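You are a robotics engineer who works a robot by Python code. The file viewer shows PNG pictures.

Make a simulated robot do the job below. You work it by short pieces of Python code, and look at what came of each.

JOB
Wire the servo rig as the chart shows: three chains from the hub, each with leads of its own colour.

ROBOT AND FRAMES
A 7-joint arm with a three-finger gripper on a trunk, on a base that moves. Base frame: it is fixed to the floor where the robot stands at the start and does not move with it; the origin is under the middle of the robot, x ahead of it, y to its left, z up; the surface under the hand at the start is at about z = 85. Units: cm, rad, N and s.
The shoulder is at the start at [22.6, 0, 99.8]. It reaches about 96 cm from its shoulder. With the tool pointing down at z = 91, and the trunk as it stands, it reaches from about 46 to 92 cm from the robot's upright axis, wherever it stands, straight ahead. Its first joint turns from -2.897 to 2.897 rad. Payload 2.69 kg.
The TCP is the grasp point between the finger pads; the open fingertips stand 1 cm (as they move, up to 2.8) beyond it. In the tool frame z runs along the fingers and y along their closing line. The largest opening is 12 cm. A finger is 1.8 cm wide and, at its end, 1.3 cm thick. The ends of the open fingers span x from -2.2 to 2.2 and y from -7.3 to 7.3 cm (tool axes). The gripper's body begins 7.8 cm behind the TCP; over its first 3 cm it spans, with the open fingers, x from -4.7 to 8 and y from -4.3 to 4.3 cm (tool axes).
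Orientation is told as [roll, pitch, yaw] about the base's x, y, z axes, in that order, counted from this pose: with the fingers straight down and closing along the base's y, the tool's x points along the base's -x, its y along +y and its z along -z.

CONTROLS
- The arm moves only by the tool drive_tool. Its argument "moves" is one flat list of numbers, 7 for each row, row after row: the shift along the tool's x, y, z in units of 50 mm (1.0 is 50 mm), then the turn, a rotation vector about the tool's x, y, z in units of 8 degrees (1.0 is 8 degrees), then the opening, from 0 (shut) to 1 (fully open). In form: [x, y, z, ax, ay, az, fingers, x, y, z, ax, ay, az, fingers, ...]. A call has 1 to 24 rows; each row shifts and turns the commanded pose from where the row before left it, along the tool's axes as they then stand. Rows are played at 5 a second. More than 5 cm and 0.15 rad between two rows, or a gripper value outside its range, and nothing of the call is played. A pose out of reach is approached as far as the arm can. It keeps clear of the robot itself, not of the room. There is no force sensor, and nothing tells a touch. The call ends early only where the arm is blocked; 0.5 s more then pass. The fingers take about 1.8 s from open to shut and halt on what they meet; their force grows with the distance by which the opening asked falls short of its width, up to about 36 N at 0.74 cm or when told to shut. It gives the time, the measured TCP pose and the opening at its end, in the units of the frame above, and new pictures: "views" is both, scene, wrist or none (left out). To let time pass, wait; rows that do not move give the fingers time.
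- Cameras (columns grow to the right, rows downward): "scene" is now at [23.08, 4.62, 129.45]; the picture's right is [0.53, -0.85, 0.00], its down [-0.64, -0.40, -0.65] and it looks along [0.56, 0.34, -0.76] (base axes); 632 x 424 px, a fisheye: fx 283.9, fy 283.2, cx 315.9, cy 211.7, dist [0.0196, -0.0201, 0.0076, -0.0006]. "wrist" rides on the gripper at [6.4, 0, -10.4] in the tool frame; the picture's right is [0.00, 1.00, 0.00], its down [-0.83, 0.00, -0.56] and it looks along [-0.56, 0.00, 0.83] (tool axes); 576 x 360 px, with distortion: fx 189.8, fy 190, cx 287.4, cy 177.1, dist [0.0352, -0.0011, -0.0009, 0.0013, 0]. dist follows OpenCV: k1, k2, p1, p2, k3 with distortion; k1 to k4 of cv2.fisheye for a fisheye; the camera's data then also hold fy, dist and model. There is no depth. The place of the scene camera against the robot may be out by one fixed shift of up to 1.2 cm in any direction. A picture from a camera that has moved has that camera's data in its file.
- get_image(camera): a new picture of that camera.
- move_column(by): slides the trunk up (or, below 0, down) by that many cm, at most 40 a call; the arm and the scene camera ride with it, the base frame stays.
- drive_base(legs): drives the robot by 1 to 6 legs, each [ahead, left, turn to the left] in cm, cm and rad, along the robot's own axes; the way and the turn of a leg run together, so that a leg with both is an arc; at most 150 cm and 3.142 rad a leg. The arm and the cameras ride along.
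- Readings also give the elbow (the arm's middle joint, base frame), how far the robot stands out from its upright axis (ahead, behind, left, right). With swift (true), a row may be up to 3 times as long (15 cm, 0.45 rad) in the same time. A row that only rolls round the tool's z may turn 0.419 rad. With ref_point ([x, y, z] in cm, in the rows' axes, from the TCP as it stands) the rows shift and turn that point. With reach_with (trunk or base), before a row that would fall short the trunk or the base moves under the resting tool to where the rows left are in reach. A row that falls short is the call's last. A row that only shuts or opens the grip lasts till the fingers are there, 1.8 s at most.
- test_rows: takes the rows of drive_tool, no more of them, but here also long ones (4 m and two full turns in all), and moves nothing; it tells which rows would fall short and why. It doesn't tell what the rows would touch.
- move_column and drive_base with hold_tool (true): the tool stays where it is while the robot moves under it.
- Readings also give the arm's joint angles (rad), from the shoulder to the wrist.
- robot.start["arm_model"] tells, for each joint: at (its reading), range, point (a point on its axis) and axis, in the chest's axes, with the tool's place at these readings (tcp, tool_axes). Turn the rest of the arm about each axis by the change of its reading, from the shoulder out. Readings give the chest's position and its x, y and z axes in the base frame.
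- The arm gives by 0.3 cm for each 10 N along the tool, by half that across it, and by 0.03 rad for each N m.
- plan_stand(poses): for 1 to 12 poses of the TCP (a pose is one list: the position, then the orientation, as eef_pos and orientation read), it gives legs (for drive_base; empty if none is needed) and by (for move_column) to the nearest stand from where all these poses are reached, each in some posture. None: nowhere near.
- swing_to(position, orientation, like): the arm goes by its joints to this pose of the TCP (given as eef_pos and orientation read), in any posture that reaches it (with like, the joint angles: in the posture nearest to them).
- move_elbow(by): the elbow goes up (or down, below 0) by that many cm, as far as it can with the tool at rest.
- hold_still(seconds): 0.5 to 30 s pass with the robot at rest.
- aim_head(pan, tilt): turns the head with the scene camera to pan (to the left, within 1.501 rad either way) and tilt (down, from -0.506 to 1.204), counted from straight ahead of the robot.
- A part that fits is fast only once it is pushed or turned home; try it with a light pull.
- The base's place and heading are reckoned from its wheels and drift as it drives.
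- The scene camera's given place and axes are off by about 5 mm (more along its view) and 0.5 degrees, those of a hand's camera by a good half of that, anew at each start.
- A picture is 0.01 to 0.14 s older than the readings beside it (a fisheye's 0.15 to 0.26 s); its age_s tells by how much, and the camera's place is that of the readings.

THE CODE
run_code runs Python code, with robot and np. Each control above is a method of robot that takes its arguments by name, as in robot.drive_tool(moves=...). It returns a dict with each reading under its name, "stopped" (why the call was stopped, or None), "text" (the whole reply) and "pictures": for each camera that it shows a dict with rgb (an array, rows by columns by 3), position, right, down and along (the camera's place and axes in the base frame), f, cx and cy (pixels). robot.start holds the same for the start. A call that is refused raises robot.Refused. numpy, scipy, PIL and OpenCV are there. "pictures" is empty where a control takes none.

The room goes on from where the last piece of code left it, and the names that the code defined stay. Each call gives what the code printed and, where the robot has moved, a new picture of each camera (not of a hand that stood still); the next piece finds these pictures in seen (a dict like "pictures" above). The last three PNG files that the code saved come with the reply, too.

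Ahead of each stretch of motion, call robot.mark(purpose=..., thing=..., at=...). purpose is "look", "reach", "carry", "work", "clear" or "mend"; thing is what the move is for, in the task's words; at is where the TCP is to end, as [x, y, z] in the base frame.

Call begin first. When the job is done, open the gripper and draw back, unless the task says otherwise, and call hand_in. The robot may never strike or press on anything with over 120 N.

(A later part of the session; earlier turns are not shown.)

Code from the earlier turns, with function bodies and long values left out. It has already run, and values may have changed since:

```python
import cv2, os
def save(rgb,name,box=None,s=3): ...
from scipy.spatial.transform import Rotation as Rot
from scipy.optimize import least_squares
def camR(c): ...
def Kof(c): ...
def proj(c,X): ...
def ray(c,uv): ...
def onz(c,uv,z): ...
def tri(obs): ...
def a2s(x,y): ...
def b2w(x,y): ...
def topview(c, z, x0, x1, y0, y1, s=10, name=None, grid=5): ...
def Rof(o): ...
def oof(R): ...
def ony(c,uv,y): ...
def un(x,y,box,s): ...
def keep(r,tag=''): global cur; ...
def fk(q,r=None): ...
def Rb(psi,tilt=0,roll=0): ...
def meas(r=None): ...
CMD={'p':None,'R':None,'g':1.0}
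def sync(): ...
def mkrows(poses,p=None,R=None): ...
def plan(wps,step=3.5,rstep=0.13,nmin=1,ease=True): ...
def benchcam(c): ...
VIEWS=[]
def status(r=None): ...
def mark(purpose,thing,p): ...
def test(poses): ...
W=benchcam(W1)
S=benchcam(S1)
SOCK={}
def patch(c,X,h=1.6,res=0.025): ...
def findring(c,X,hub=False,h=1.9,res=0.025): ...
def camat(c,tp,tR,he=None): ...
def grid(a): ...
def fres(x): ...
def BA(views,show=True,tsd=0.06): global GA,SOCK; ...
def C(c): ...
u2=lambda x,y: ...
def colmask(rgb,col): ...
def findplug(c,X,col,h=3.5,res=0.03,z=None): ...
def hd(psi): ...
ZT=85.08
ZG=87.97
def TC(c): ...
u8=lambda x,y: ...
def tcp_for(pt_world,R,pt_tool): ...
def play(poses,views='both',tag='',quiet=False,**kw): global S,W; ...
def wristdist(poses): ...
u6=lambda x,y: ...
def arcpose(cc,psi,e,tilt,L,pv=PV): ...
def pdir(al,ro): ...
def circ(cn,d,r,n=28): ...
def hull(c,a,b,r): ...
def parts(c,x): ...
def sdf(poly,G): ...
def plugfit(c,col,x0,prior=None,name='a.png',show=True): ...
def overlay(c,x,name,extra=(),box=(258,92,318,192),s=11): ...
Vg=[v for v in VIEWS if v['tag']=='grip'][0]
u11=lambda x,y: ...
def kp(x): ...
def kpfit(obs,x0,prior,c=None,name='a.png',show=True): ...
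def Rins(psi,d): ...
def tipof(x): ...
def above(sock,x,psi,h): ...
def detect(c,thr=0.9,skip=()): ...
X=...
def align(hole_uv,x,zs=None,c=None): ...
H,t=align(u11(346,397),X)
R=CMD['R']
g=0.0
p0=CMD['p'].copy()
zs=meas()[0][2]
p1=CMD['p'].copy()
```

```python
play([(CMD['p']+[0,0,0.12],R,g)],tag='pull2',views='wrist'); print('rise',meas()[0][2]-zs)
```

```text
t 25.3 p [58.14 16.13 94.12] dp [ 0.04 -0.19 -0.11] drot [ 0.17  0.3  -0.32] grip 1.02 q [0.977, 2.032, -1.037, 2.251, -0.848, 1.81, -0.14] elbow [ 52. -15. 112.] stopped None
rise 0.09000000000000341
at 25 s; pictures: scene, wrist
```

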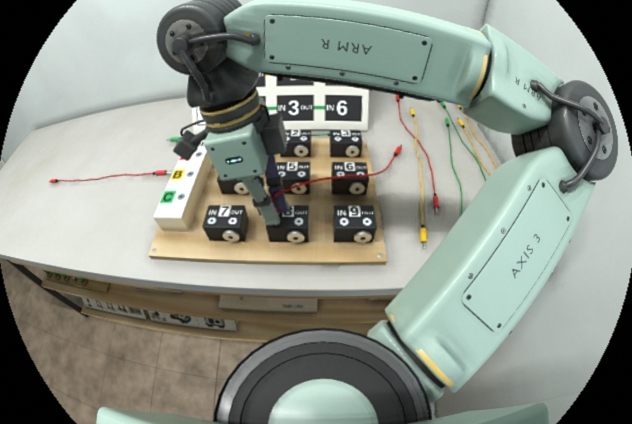

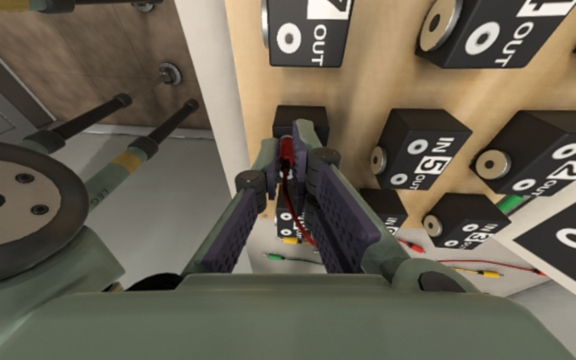

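```python
def vpose(c,show=False,skip=()):
    """tool pose from rings + readings"""
    ob=detect(c,0.88,skip); ks=list(ob)
    if not ks: return c['tp'],c['tR']
    def res(d):
        cc=camat(c,c['tp']+d[:3],Rot.from_rotvec(d[3:]).as_matrix()@c['tR'])
        return np.r_[d[:3]/0.07,d[3:]/0.002,((proj(cc,[SOCK[k] for k in ks])-np.array([ob[k] for k in ks]))/0.15).ravel()]
    s=least_squares(res,np.zeros(6),loss='soft_l1',f_scale=2); d=s.x
    if show: print(c['tag'],len(ks),d[:3].round(3),d[3:].round(4),'cost',round(s.cost,1))
    return c['tp']+d[:3],Rot.from_rotvec(d[3:]).as_matrix()@c['tR']
def flow(a,b,box=(255,0,345,66)):
    f=lambda c:cv2.cvtColor(np.asarray(c['rgb'],np.uint8),cv2.COLOR_RGB2GRAY)[box[1]:box[3],box[0]:box[2]].astype(np.float32)
    M=np.eye(2,3,dtype=np.float32); cc,M=cv2.findTransformECC(f(a),f(b),M,cv2.MOTION_TRANSLATION,(3,100,1e-6),None,3); return M[:,2].round(2)
for v in VIEWS[-5:]:
    p,R_=vpose(v,True); print('   tip',(p+R_@tipof(X)).round(3))
print(flow(VIEWS[-3],VIEWS[-2],(262,98,335,116)),flow(VIEWS[-2],VIEWS[-1],(262,98,335,116)),flow(VIEWS[-3],VIEWS[-2]),flow(VIEWS[-2],VIEWS[-1]))
```

```text
pre8in 9 [ 0.014  0.002 -0.016] [-0.0014 -0.0008 -0.0005] cost 5.9
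   tip [58.005 15.433 90.919]
in1 9 [-0.057 -0.083 -0.078] [-0.0008 -0.0009 -0.0004] cost 12.3
   tip [58.056 15.412 89.679]
in2 9 [ 0.049 -0.087 -0.05 ] [ 0.0012 -0.0008  0.0001] cost 7.1
   tip [58.062 15.386 88.511]
pull 9 [ 0.043 -0.086 -0.044] [-0.0014 -0.0011 -0.001 ] cost 7.7
   tip [58.06  15.391 88.524]
pull2 9 [ 0.109  0.047 -0.063] [-0.0013 -0.0013 -0.001 ] cost 9.6
   tip [58.064 15.398 88.584]
[-0.04  0.01] [ 0.09 -0.13] [ 0.09 -0.09] [ 0.04 -0.25]
at 25 s; pictures: none, as the robot has not moved
```

```python
play([(CMD['p']+[0,0,0.12],R,g)],tag='pull3',views='wrist')
p,R_=vpose(W,True); print('   tip',(p+R_@tipof(X)).round(3)); print(flow(VIEWS[-2],VIEWS[-1],(262,98,335,116)),flow(VIEWS[-2],VIEWS[-1]))
overlay(W,X,'a.png')
```

```text
t 25.8 p [58.09 16.19 94.18] dp [-0.   -0.13 -0.17] drot [ 0.17  0.3  -0.32] grip 1.02 q [0.977, 2.032, -1.035, 2.25, -0.846, 1.812, -0.14] elbow [ 52. -15. 112.] stopped None
pull3 9 [ 0.157 -0.012 -0.068] [-0.0018 -0.0016 -0.0012] cost 8.2
   tip [58.068 15.392 88.639]
[ 0.02 -0.17] [-0.03 -0.18]
at 26 s; pictures: scene, wrist, a.png
```

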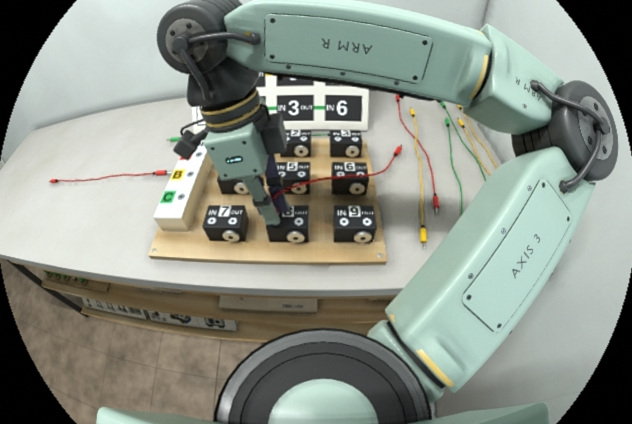

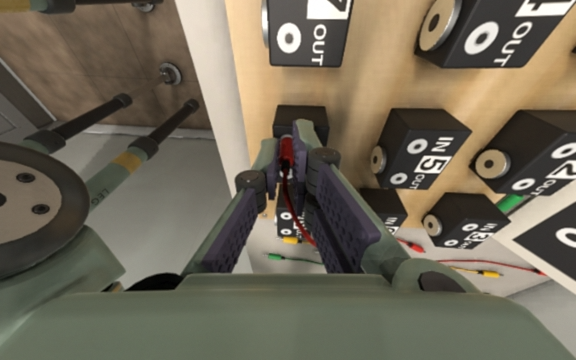

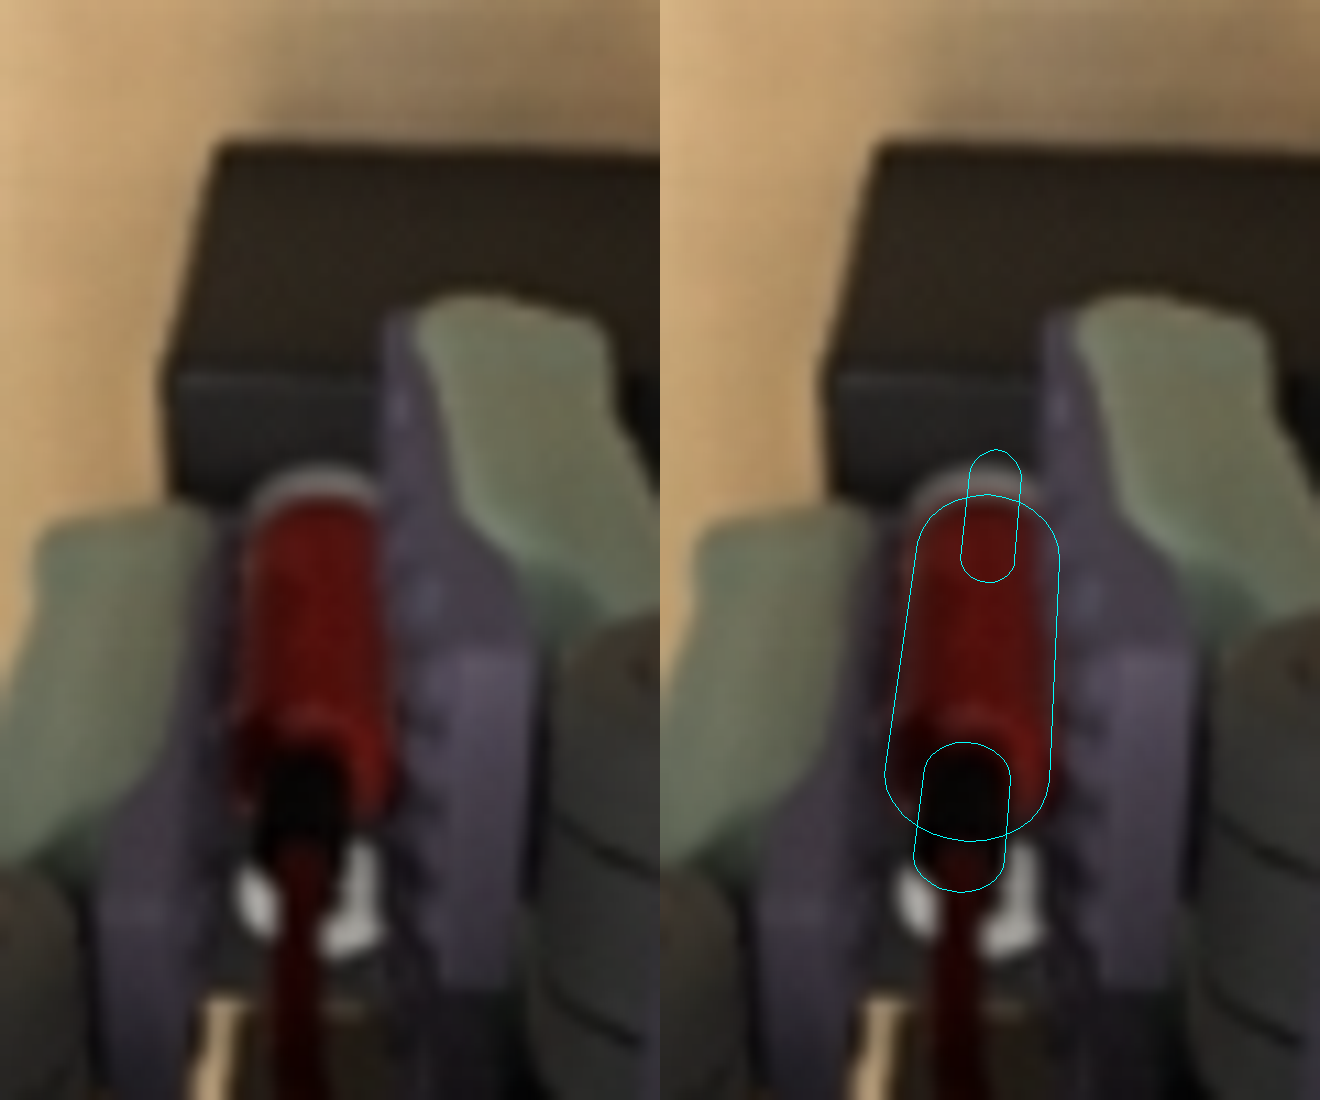

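```python
p1=CMD['p'].copy(); p1[2]=zs-0.35
p2=p1.copy(); p2[2]=zs-0.1
play([(p1,R,0.0),(p2,R,0.0)],views='none')
f=findplug(S,(77,-8,85.6),'r',h=6); print(f)
f2=findplug(C(VIEWS[-1]),(77,-8,85.6),'r',h=6); print(f2)
mark('clear','red lead plug',p2+[0,0,8])
play([(p2,R,2.2/12)],views='none')
play(plan([(p2+[0,0.3,4.5],None,None),(p2+[1,-1,9.5],Rb(80),2.4)],step=2.5),tag='up')
save(S['rgb'],'b.png',(200,100,480,280),4.5); save(W['rgb'],'a.png',None,2.5)
```

```text
t 26.4 p [58.08 16.2  94.18] dp [-0.02 -0.12  0.25] drot [ 0.02  0.14 -0.14] grip 1.02 q [0.976, 2.033, -1.038, 2.25, -0.848, 1.812, -0.138] elbow [ 52. -15. 112.] stopped None
(array([80.98127928, -8.79309009, 85.6       ]), np.float64(149.32851344401172), np.float64(3.0598966184363996), np.float64(0.9410005421325304))
(array([80.10314614, -7.7842814 , 85.6       ]), np.float64(140.52249475676777), np.float64(3.6188698232484513), np.float64(1.183891203184588))
t 27.2 p [58.27 16.26 94.1 ] dp [ 0.18 -0.06  0.17] drot [ 0.12  0.59 -0.28] grip 2.21 q [0.977, 2.028, -1.035, 2.251, -0.848, 1.806, -0.138] elbow [ 52. -15. 112.] stopped None
t 29.0 p [ 59.06  15.23 103.63] dp [-0.03 -0.09  0.2 ] drot [ 0.23  0.63 -0.08] grip 2.89 q [1.084, 2.049, -0.822, 2.07, -0.749, 1.874, -0.08] elbow [ 49. -17. 114.] stopped None
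at 29 s; pictures: scene, wrist, b.png, a.png
```

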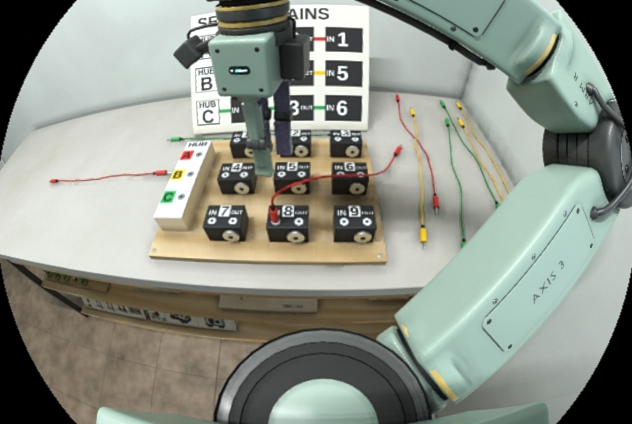

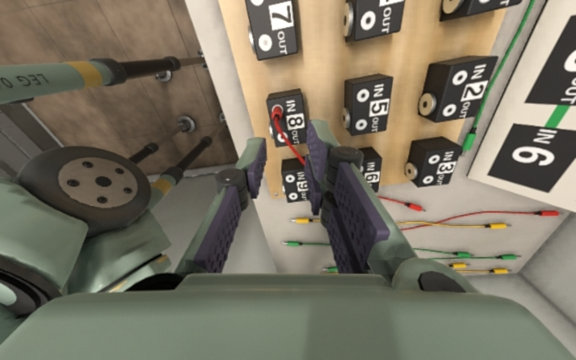

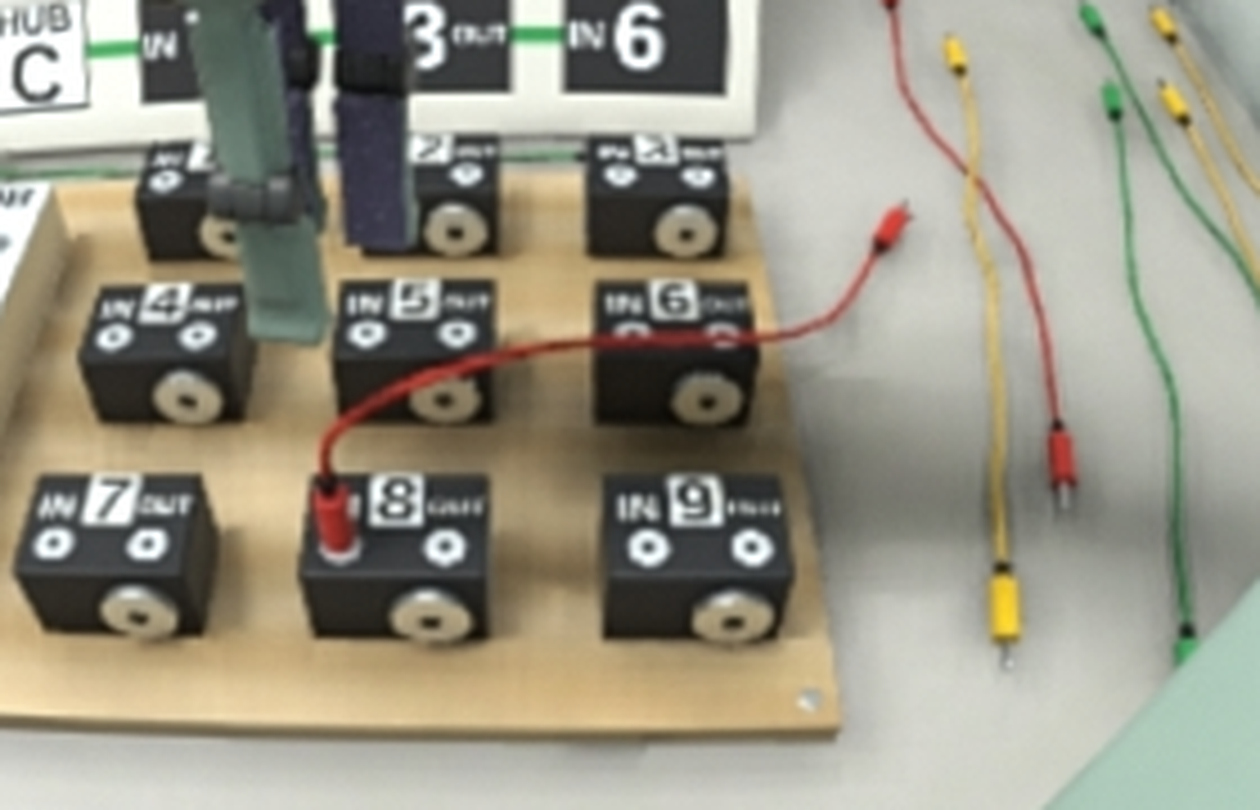

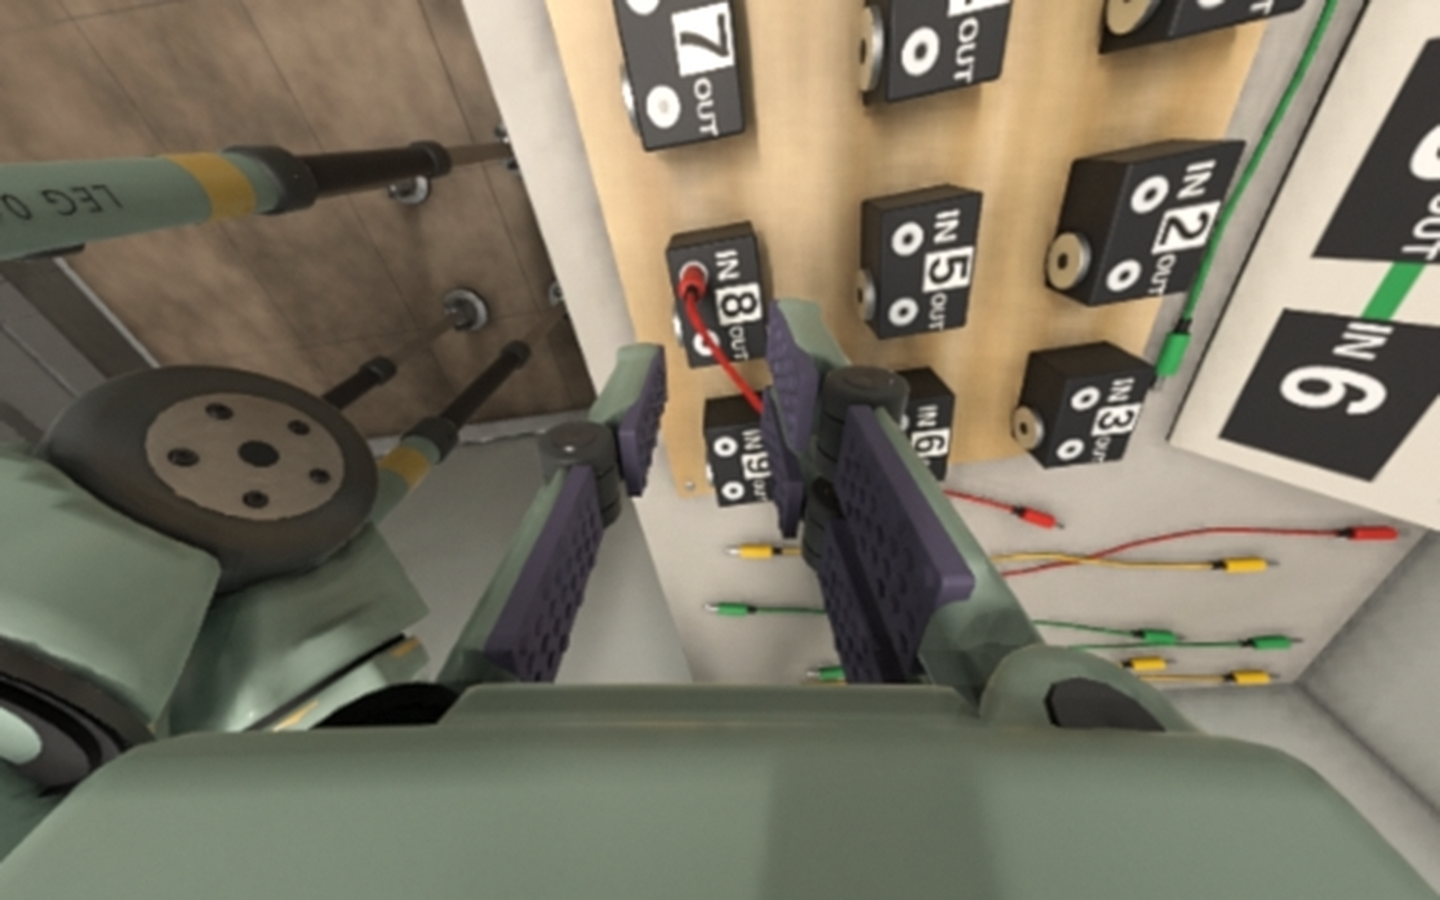

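```python
mark('mend','red lead plug in IN of servo 8',p2)
play(plan([(p2+[0,0.3,4.5],R,2.2),(p2+[-0.03,0,0],R,None)],step=2.5),tag='re0',views='wrist')
play([(CMD['p'],R,0.0)],tag='re1',views='wrist')
pn=CMD['p'].copy()
play([(pn-[0,0,0.35],R,0.0),(pn-[0,0,0.75],R,0.0),(pn-[0,0,0.75],R,0.0)],tag='re2',views='wrist')
for v in VIEWS[-3:]:
    p,R_=vpose(v,True); print('   tip',(p+R_@tipof(X)).round(3))
overlay(VIEWS[-2],X,'a.png');overlay(W,X,'b.png')
```

```text
t 30.4 p [58.05 16.42 94.04] dp [-0.02  0.1   0.11] drot [-0.06  0.47 -0.33] grip 2.19 q [0.974, 2.035, -1.037, 2.255, -0.852, 1.805, -0.136] elbow [ 52. -15. 113.] stopped None
t 31.4 p [58.08 16.43 94.06] dp [0.02 0.11 0.13] drot [-0.35  0.3  -0.31] grip 1.08 q [0.974, 2.035, -1.035, 2.255, -0.853, 1.803, -0.136] elbow [ 52. -15. 113.] stopped None
t 32.1 p [58.11 16.46 93.88] dp [0.05 0.14 0.7 ] drot [-0.73  0.25 -0.2 ] grip 1.08 q [0.972, 2.035, -1.04, 2.26, -0.86, 1.799, -0.133] elbow [ 52. -15. 113.] stopped None
re0 10 [ 0.157 -0.044 -0.074] [-0.0041 -0.0028  0.0011] cost 11.1
   tip [58.055 15.597 88.492]
re1 10 [ 0.149 -0.038 -0.071] [-0.0011 -0.0015  0.0008] cost 7.6
   tip [58.102 15.613 88.515]
re2 10 [ 0.132 -0.056 -0.051] [-0.0023  0.0009  0.0007] cost 8.5
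   tip [58.14  15.616 88.356]
at 32 s; pictures: scene, wrist, a.png, b.png
```

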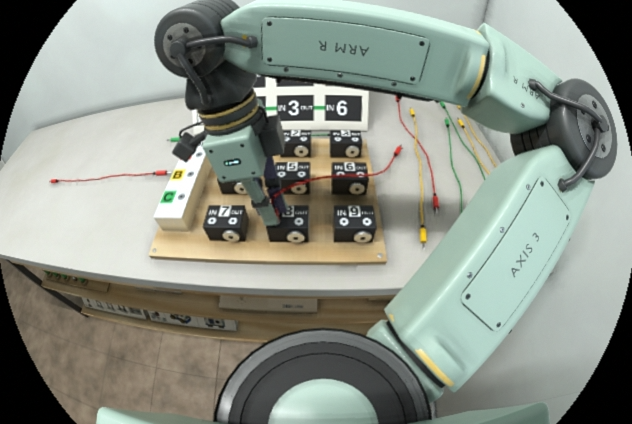

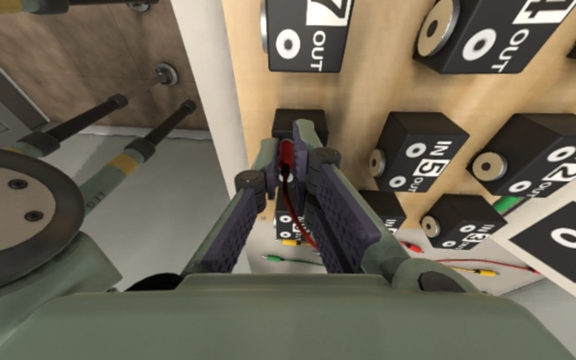

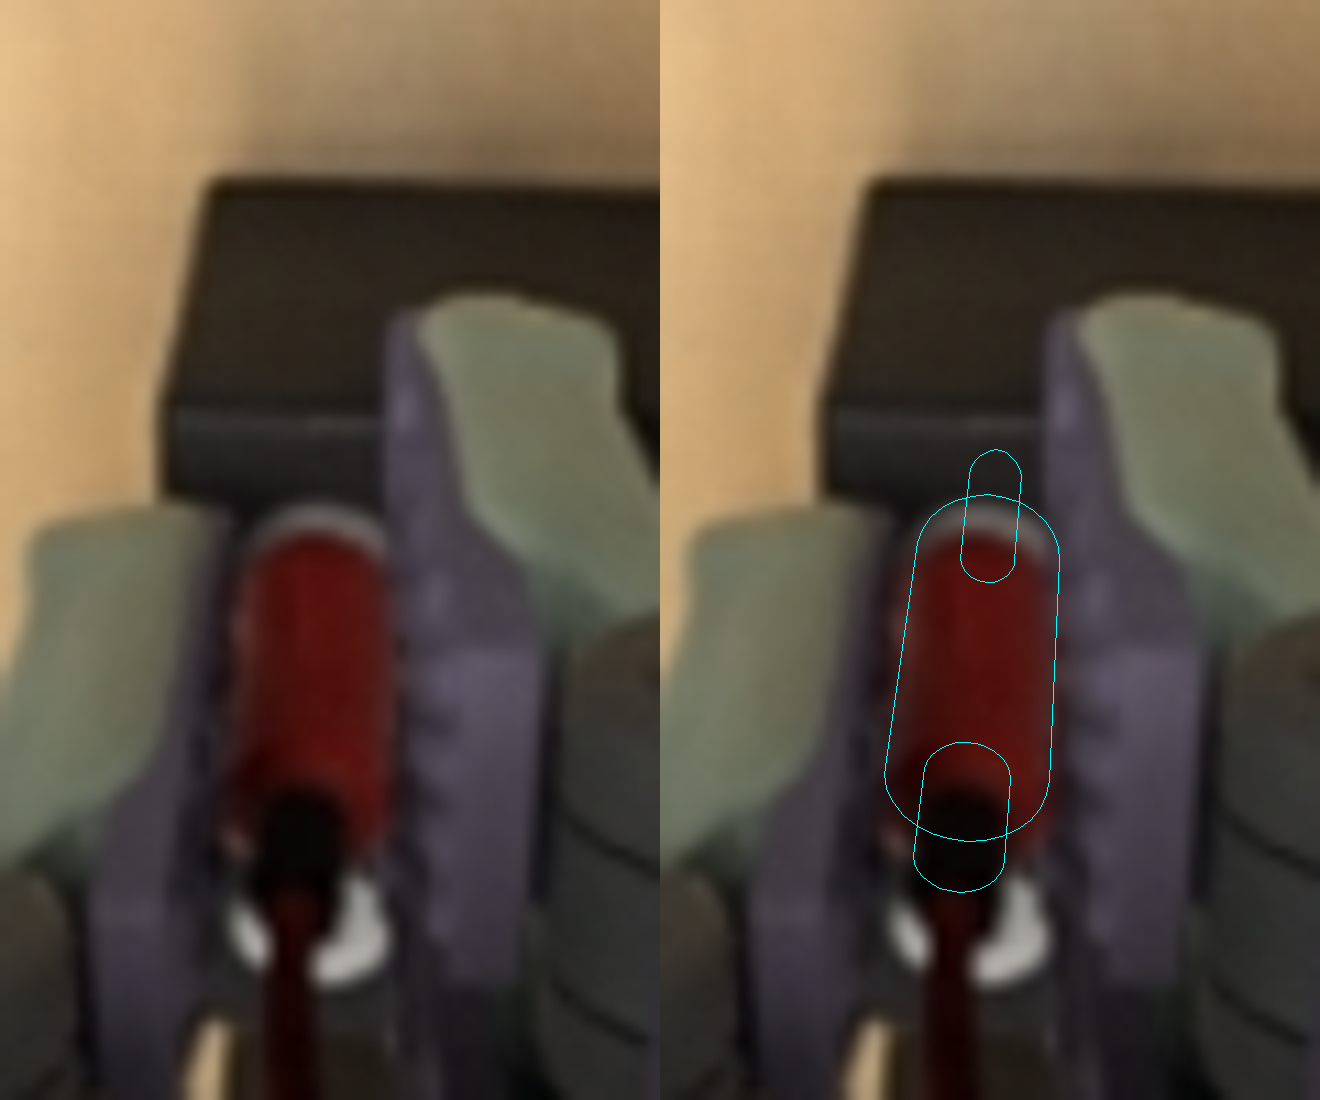

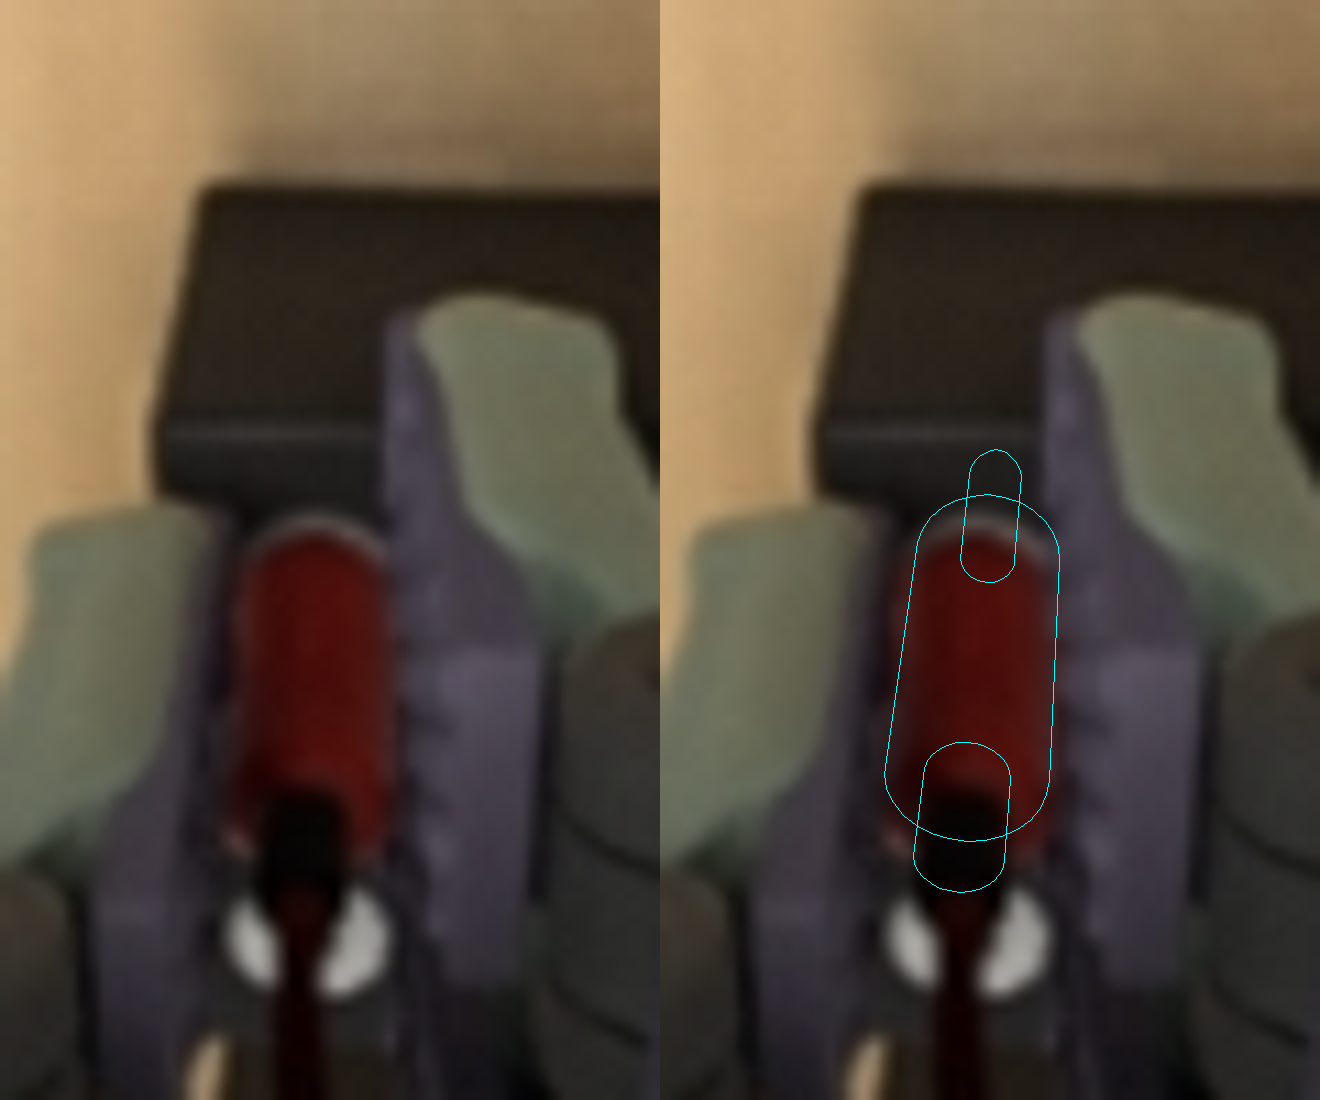

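```python
pn=CMD['p'].copy(); pn[2]=meas()[0][2]-0.16
f=findplug(C([v for v in VIEWS if v['tag']=='up'][0]),(80,-8,85.6),'r',h=4); print(f)
mark('clear','red lead plug',pn+[0,0,8])
play([(pn,R,0.0),(pn,R,2.2/12)],views='none')
sync()
psi=-35; gq=np.array([80.2,-7.9,0])-0.47*hd(psi)
pp=plan([(pn+[0,0.3,4.5],None,None),(pn+[1.5,-1,9],Rb(75),None),((72,0,102.5),Rb(10),None),(gq+[-0.5,0,96],Rb(psi+5),None),(gq+[0,0,92],Rb(psi),None)],step=3.5); print(wristdist(pp),len(pp))
mark('reach','other plug of the red lead',gq+[0,0,88])
play(pp,tag='pre2')
save(W['rgb'],'a.png',(188,40,388,240),5); print(findplug(C(W),(80,-8,85.62),'r'))
```

```text
(array([80.16071924, -7.90929104, 85.6       ]), np.float64(145.30528763868168), np.float64(3.0775149713573393), np.float64(1.0953540802643835))
t 32.8 p [57.95 16.36 93.83] dp [-0.12  0.04  0.11] drot [-0.25  0.18 -0.42] grip 2.13 q [0.972, 2.033, -1.038, 2.258, -0.853, 1.803, -0.133] elbow [ 52. -15. 113.] stopped None
(np.float64(38.4), np.float64(56.4)) 23
t 38.6 p [79.95 -7.77 91.92] dp [ 0.13 -0.14 -0.08] drot [ 0.   -0.4   0.32] grip 2.13 q [1.206, 1.96, -1.403, 1.593, -1.168, 1.719, 1.066] elbow [ 47. -20. 109.] stopped None
(array([80.27473118, -7.75517107, 85.62      ]), np.float64(148.45683593118898), np.float64(2.620561043576732), np.float64(1.0220654847037312))
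at 39 s; pictures: scene, wrist, a.png
```

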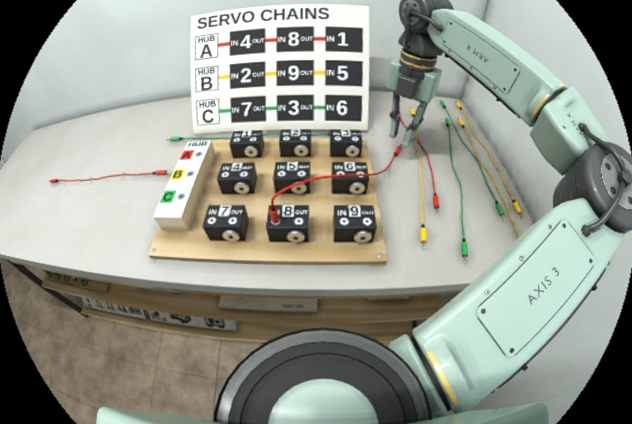

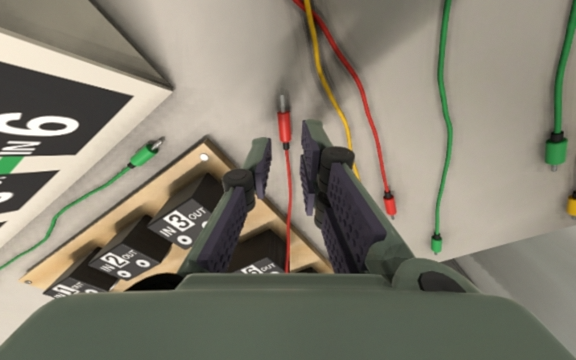

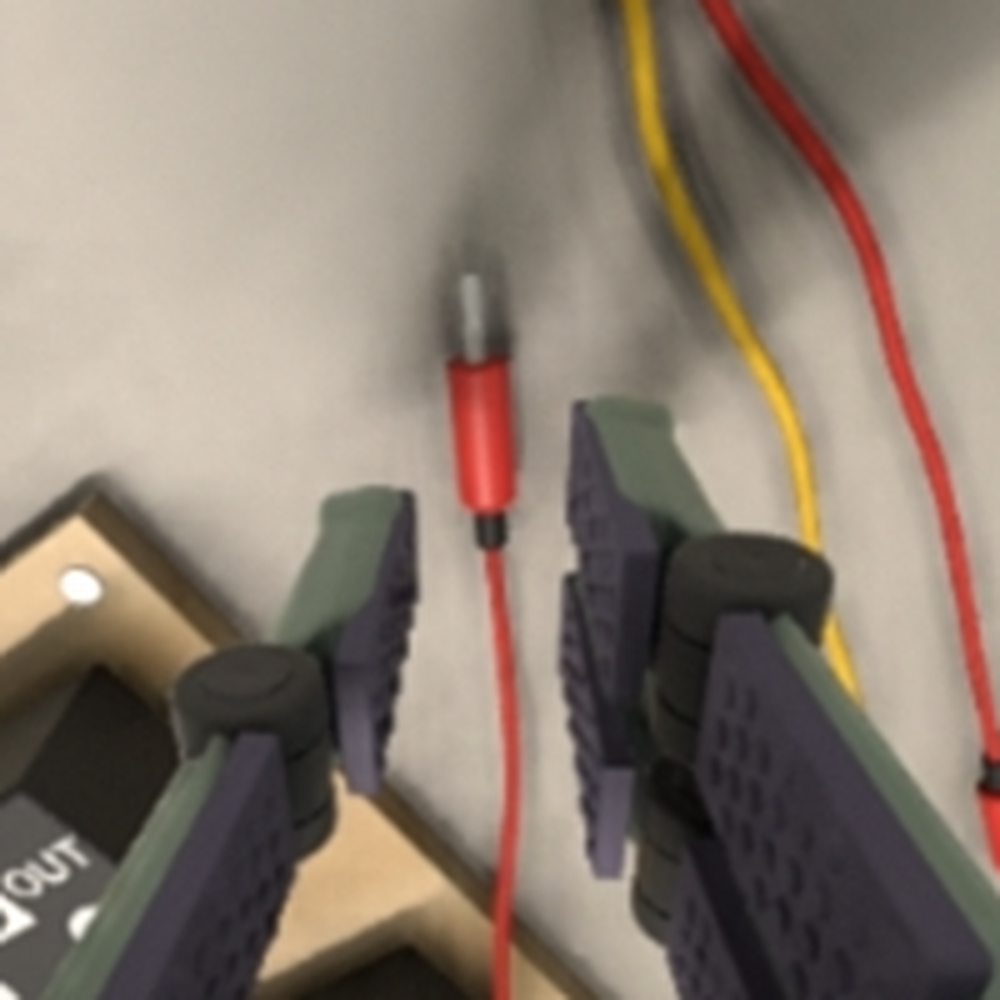

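```python
def frontx(c,col,zt=2.38):
    m=colmask(c['rgb'],col); rows=np.arange(112,150)
    u0=proj(TC(c),[1.8,0,zt])[0][0]; cols=[int(round(u0+k)) for k in (-5,-4,4,5)]
    pr=m[112:150][:,cols].mean(1); i=np.argmax(pr>0.5); y=rows[i-1]+(0.5-pr[i-1])/(pr[i]-pr[i-1])
    return onz(TC(c),[u0,y],zt)[0][0]
print(frontx(Vg,'r'))
def grasp(cen,psi,col,thing,off=0.45,op=2.0,roll=0,zg=None,tilt=0):
    sync(); R=Rb(psi,tilt,roll); c=np.array([cen[0],cen[1],(zg or ZG)-2.36]); g=tcp_for(c,R,[off,0,2.36])
    mark('reach',thing,g); op=CMD['g']*12 if abs(CMD['g']*12-op)<0.3 else op
    play(plan([(g-R[:,2]*1.6,R,op),(g,None,None)],step=1.3),tag='at',views='wrist')
    e=meas()[0]-g
    p=CMD['p']-np.where(np.abs(e)>0.07,e,0)
    play([(p,R,CMD['g']),(p,R,0.6/12),(p,R,0.6/12)],tag='grip',views='wrist')
    fx=frontx(W,col); print('front x',round(fx,2),'TCP z',meas()[0][2].round(2)); save(W['rgb'],'a.png',(238,80,338,225),6); return fx
fx=grasp((80.27,-7.76),-31.5,'r','other plug of the red lead')
```

```text
1.83617691077876
t 39.9 p [79.85 -7.42 88.  ] dp [-0.04  0.11  0.03] drot [ 0.34 -0.06  0.16] grip 2.13 q [1.22, 1.908, -1.44, 1.665, -1.22, 1.66, 1.038] elbow [ 46. -21. 107.] stopped None
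t 41.0 p [79.78 -7.53 88.06] dp [-0.1   0.1   0.09] drot [ 0.34 -0.06  0.16] grip 1.06 q [1.222, 1.908, -1.44, 1.663, -1.22, 1.658, 1.035] elbow [ 47. -21. 107.] stopped None
front x 1.98 TCP z 88.06
at 41 s; pictures: scene, wrist, a.png
```

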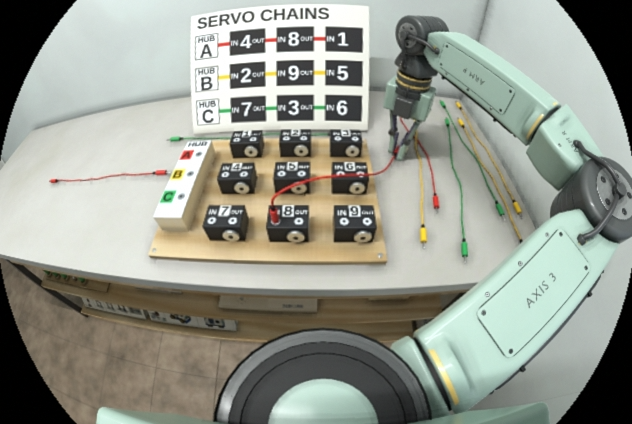

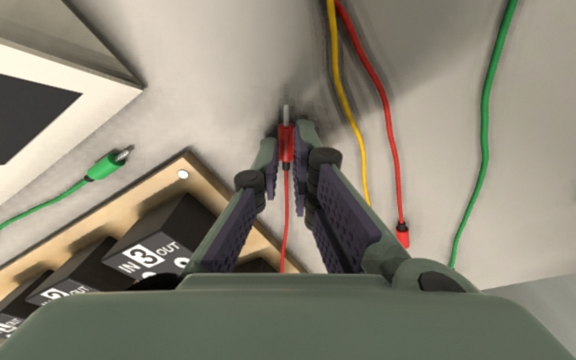

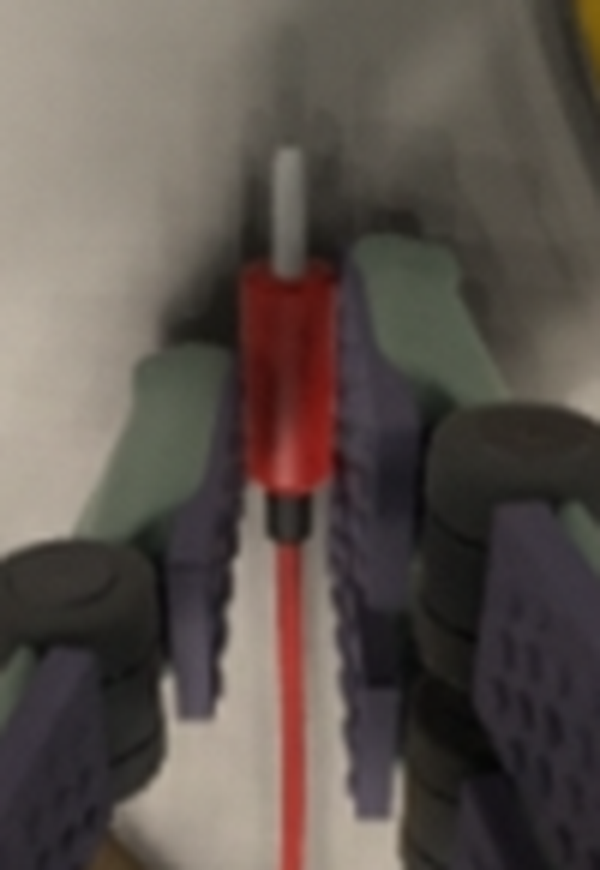

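```python
def edge_w(v): return -1.06-0.006*(v-54)
def station_pose(cc,psi,fx,gap,tilt=-15):
    tp=np.array([fx+0.03+1.2,-0.04,2.38]); R=Rb(psi,tilt); return tcp_for(np.array(cc)-gap*hd(psi),R,tp),R
def pivot(cc,psi,fx,tilt=-15,efin=91):
    """cc: where the centre of the pin's round tip sits against the face"""
    sync(); g=CMD['g']; L=fx+0.03+1.2; t0=-tilt; cc=np.array(cc,float)
    pp=[arcpose(cc,psi,t0,tilt,L+0.15)+(g,),arcpose(cc,psi,t0,tilt,L-0.25)+(g,)]
    for e,i in ((22,.28),(31,.3),(41,.3),(52,.28),(63,.22),(74,.2),(84,.18),(efin,.18)):
        e=max(e,t0+3); pp.append(arcpose(cc-[0,0,min(0.12,0.12*(e-t0)/35)],psi,e,tilt*max(0,90-e)/(90-t0),L-i)+(g,))
    play(pp,tag='pv',views='both')
    ztip=W['tp'][2]-ZT-0.03; print('tip z in tool',ztip.round(2),'tip x',((cc-W['tp'])@hd(psi)).round(2)); return ztip
cc=np.array([63.6,edge_w(63.6)-0.2,ZT+0.42])
p1,Rs=station_pose(cc,90,fx,0.6)
sync(); p0=CMD['p'].copy()
mark('work','red lead plug (stand it upright in the grip)',p1)
pp=plan([(p0+[-1.2,0.5,1.8],Rb(-28),None),((72,-6.2,90.6),Rb(15,-3),None),((65.5,-5.5,90.3),Rb(70,-11),None),(p1,Rs,None)],step=2.5); print(wristdist(pp))
play(pp,tag='st0')
save(W['rgb'],'a.png',(208,40,368,225),5)
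save(S['rgb'],'b.png',(240,110,480,280),5)
p,R=meas(); print('tip centre',p+R@[fx+1.23,-.04,2.38],cc)
```

```text
(np.float64(36.9), np.float64(53.4))
t 45.6 p [63.7  -4.62 88.81] dp [ 0.06 -0.21  0.18] drot [ 0.04 -0.47 -0.27] grip 1.11 q [1.473, 1.909, -1.204, 2.269, -1.257, 1.824, -0.73] elbow [ 38. -24. 108.] stopped None
tip centre [63.64071645 -2.15853321 85.65902641] [63.6    -1.3176 85.5   ]
at 46 s; pictures: scene, wrist, a.png, b.png
```

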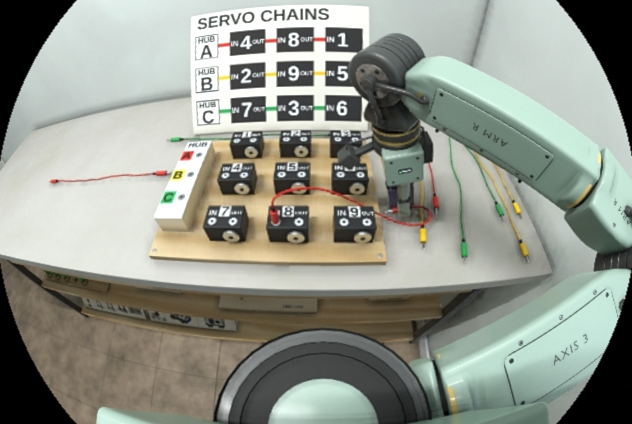

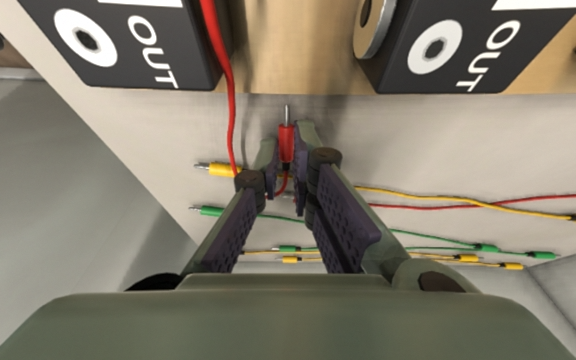

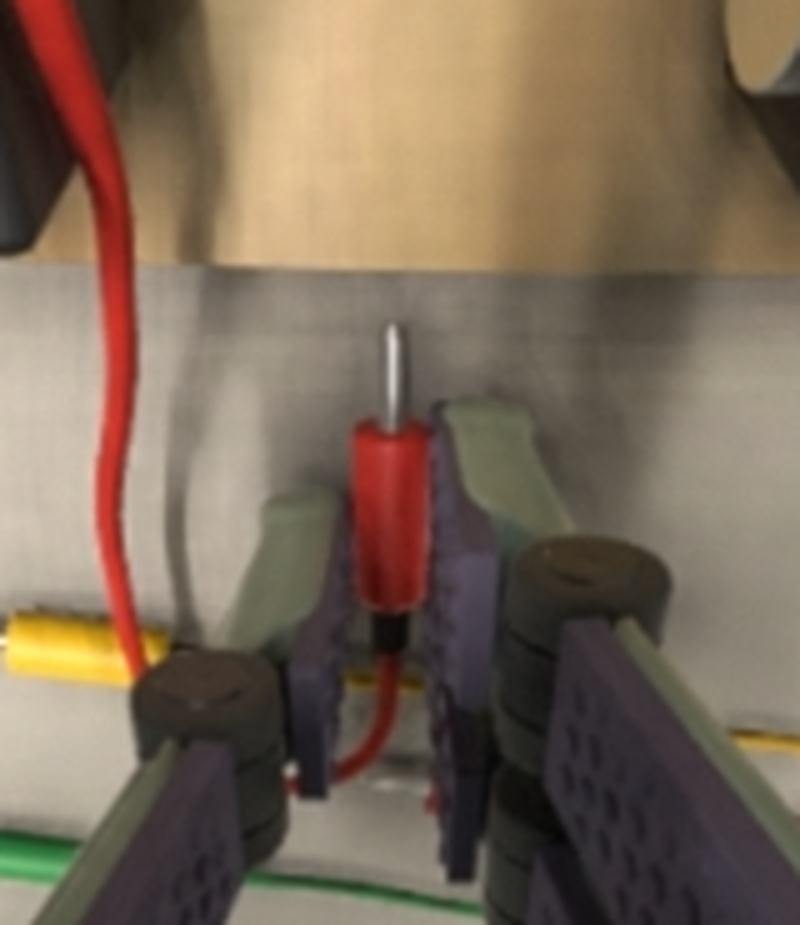

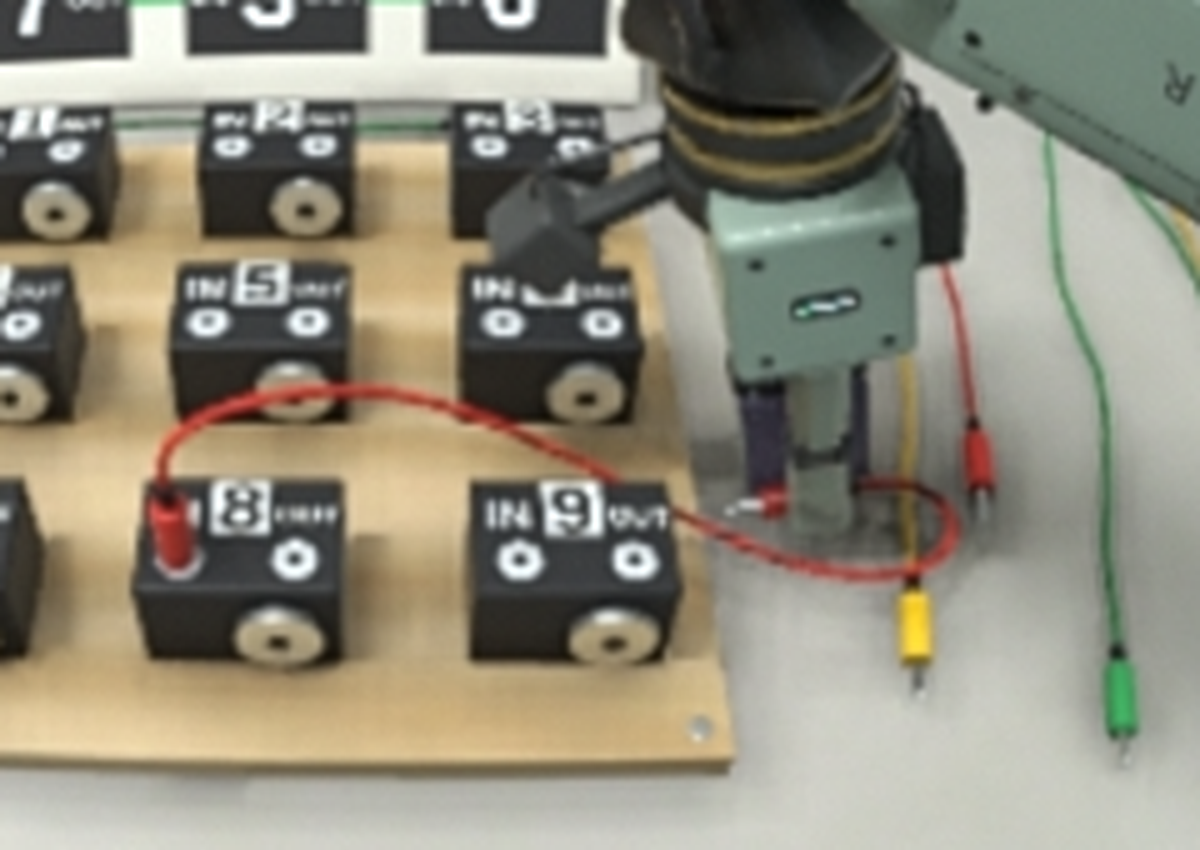

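```python
print(onz(C(W),un(392,270,(208,40),5),86.15))
zt=pivot(cc,90,fx)
overlay(W,X,'a.png')
```

```text
[[63.63757513 -1.25357205 86.15      ]]
t 48.1 p [63.55 -1.41 90.67] dp [-0.05 -0.15 -0.12] drot [-0.17  0.06  0.18] grip 1.08 q [1.489, 1.813, -1.103, 2.204, -1.091, 1.78, -0.744] elbow [ 37. -25. 105.] stopped None
tip z in tool 5.56 tip x 0.09
at 48 s; pictures: scene, wrist, a.png
```

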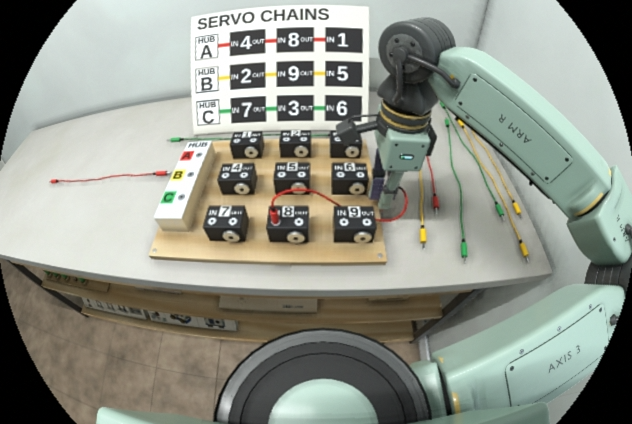

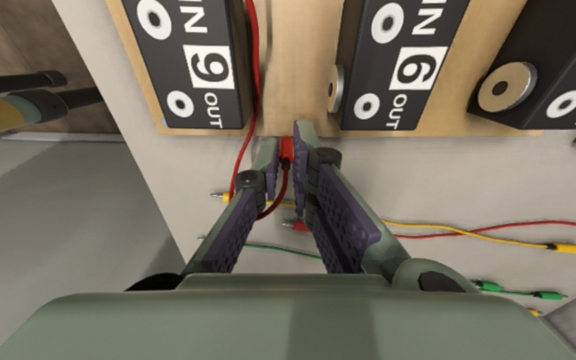

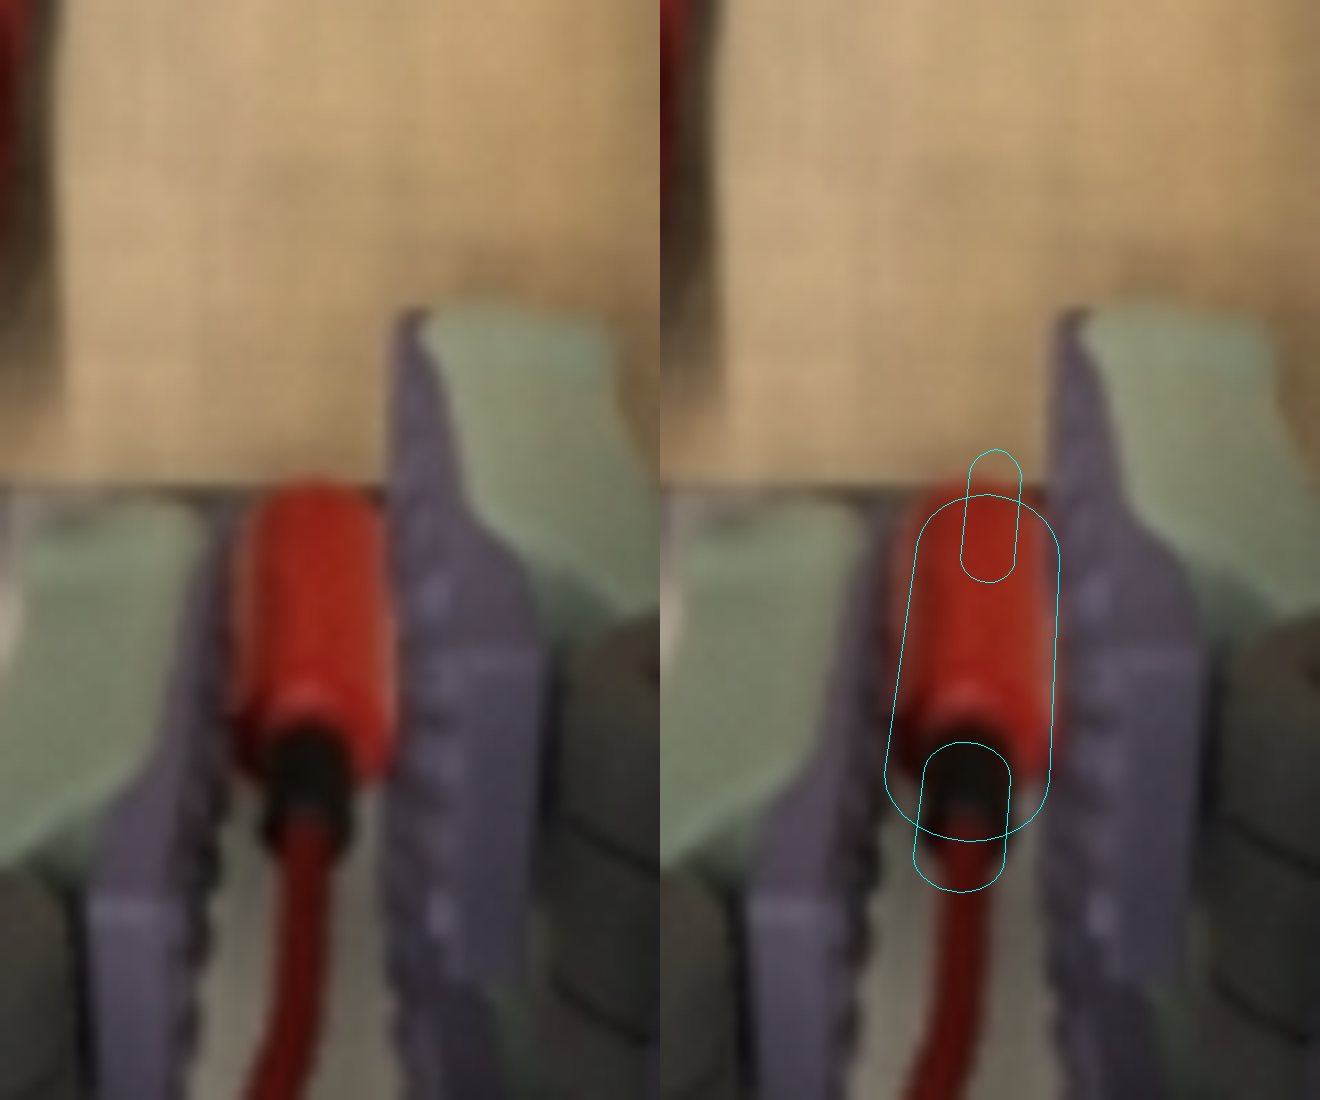

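```python
def fitk(zt,x0=None,name=None,**k):
    return kpfit({a:u11(*b) for a,b in k.items()},x0 if x0 is not None else [0,0,4,6,1],lambda x:[(tipof(x)[2]-zt)/.08],name=name)
X=fitk(5.47,front=(316,476),rearrim=(307,685),rbase=(307,720),rend=(305,862))
def carry(sock,x,psi,via,thing,back=None,h=0.7,step=3.0):
    pa,Ra=above(sock,x,psi,h); mark('carry',thing,pa)
    sync(); p0=CMD['p'].copy(); bk=-CMD['R'][:,0]*0.25
    pp=[(p0+bk+[0,0,0.4],CMD['R'],CMD['g'])]
    CM=dict(CMD); CMD['p']=pp[0][0]; CMD['g']=0.0
    pp+=plan([(p0+bk*1.3+[0,0,3.0],None,None)]+[(np.array(v[0],float),Ra if v[1] is None else Rb(v[1]),None) for v in via]+[(pa+[0,0,1.8],Ra,None),(pa,None,None)],step=step)
    CMD.update(CM); print(wristdist(pp),len(pp))
    play(pp,tag='pre'+str(sock)); look(sock,x)
def look(sock,x,name='a.png'):
    cc_=C(W); s=SOCK[sock]; p,R_=vpose(W,True); t=np.linspace(0,2*np.pi,30)
    cv_=camat(W,p,R_); overlay(W,x,name,[proj(cv_,s+r*np.c_[np.cos(t),np.sin(t),0*t]) for r in (.23,.68)])
    print('predicted hole at',((proj(cv_,s)[0]-[258,92]+.5)*11-.5).round(0))
carry('4out',X,90,[((64.5,-1,98),90),((67,8,101),None),((68,17,100.5),None)],'red lead plug to OUT of servo 4')
save(S['rgb'],'b.png',(140,100,420,280),4.5)
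```

```text
front [ 0.03 -0.02  4.11] alpha,rho [7.2 0.9] sd [0.04 0.03 0.08 0.82 0.59] tip [0.2 0.  5.5] rear [-0.3  -0.06  1.53] res [-0.1  0.1  0.1 -0.5  0.1 -0.9 -0.2  1.3  0.3]
(np.float64(39.1), np.float64(48.7)) 14
t 51.3 p [68.2  22.61 96.19] dp [ 0.02  0.06 -0.08] drot [0.09 0.3  0.  ] grip 1.08 q [0.686, 2.025, -1.192, 1.913, -1.019, 1.861, -0.208] elbow [ 58.  -8. 112.] stopped None
pre4out 7 [-0.007  0.011 -0.028] [-0.0013 -0.0001 -0.0012] cost 2.0
predicted hole at [320. 425.]
at 51 s; pictures: scene, wrist, a.png, b.png
```

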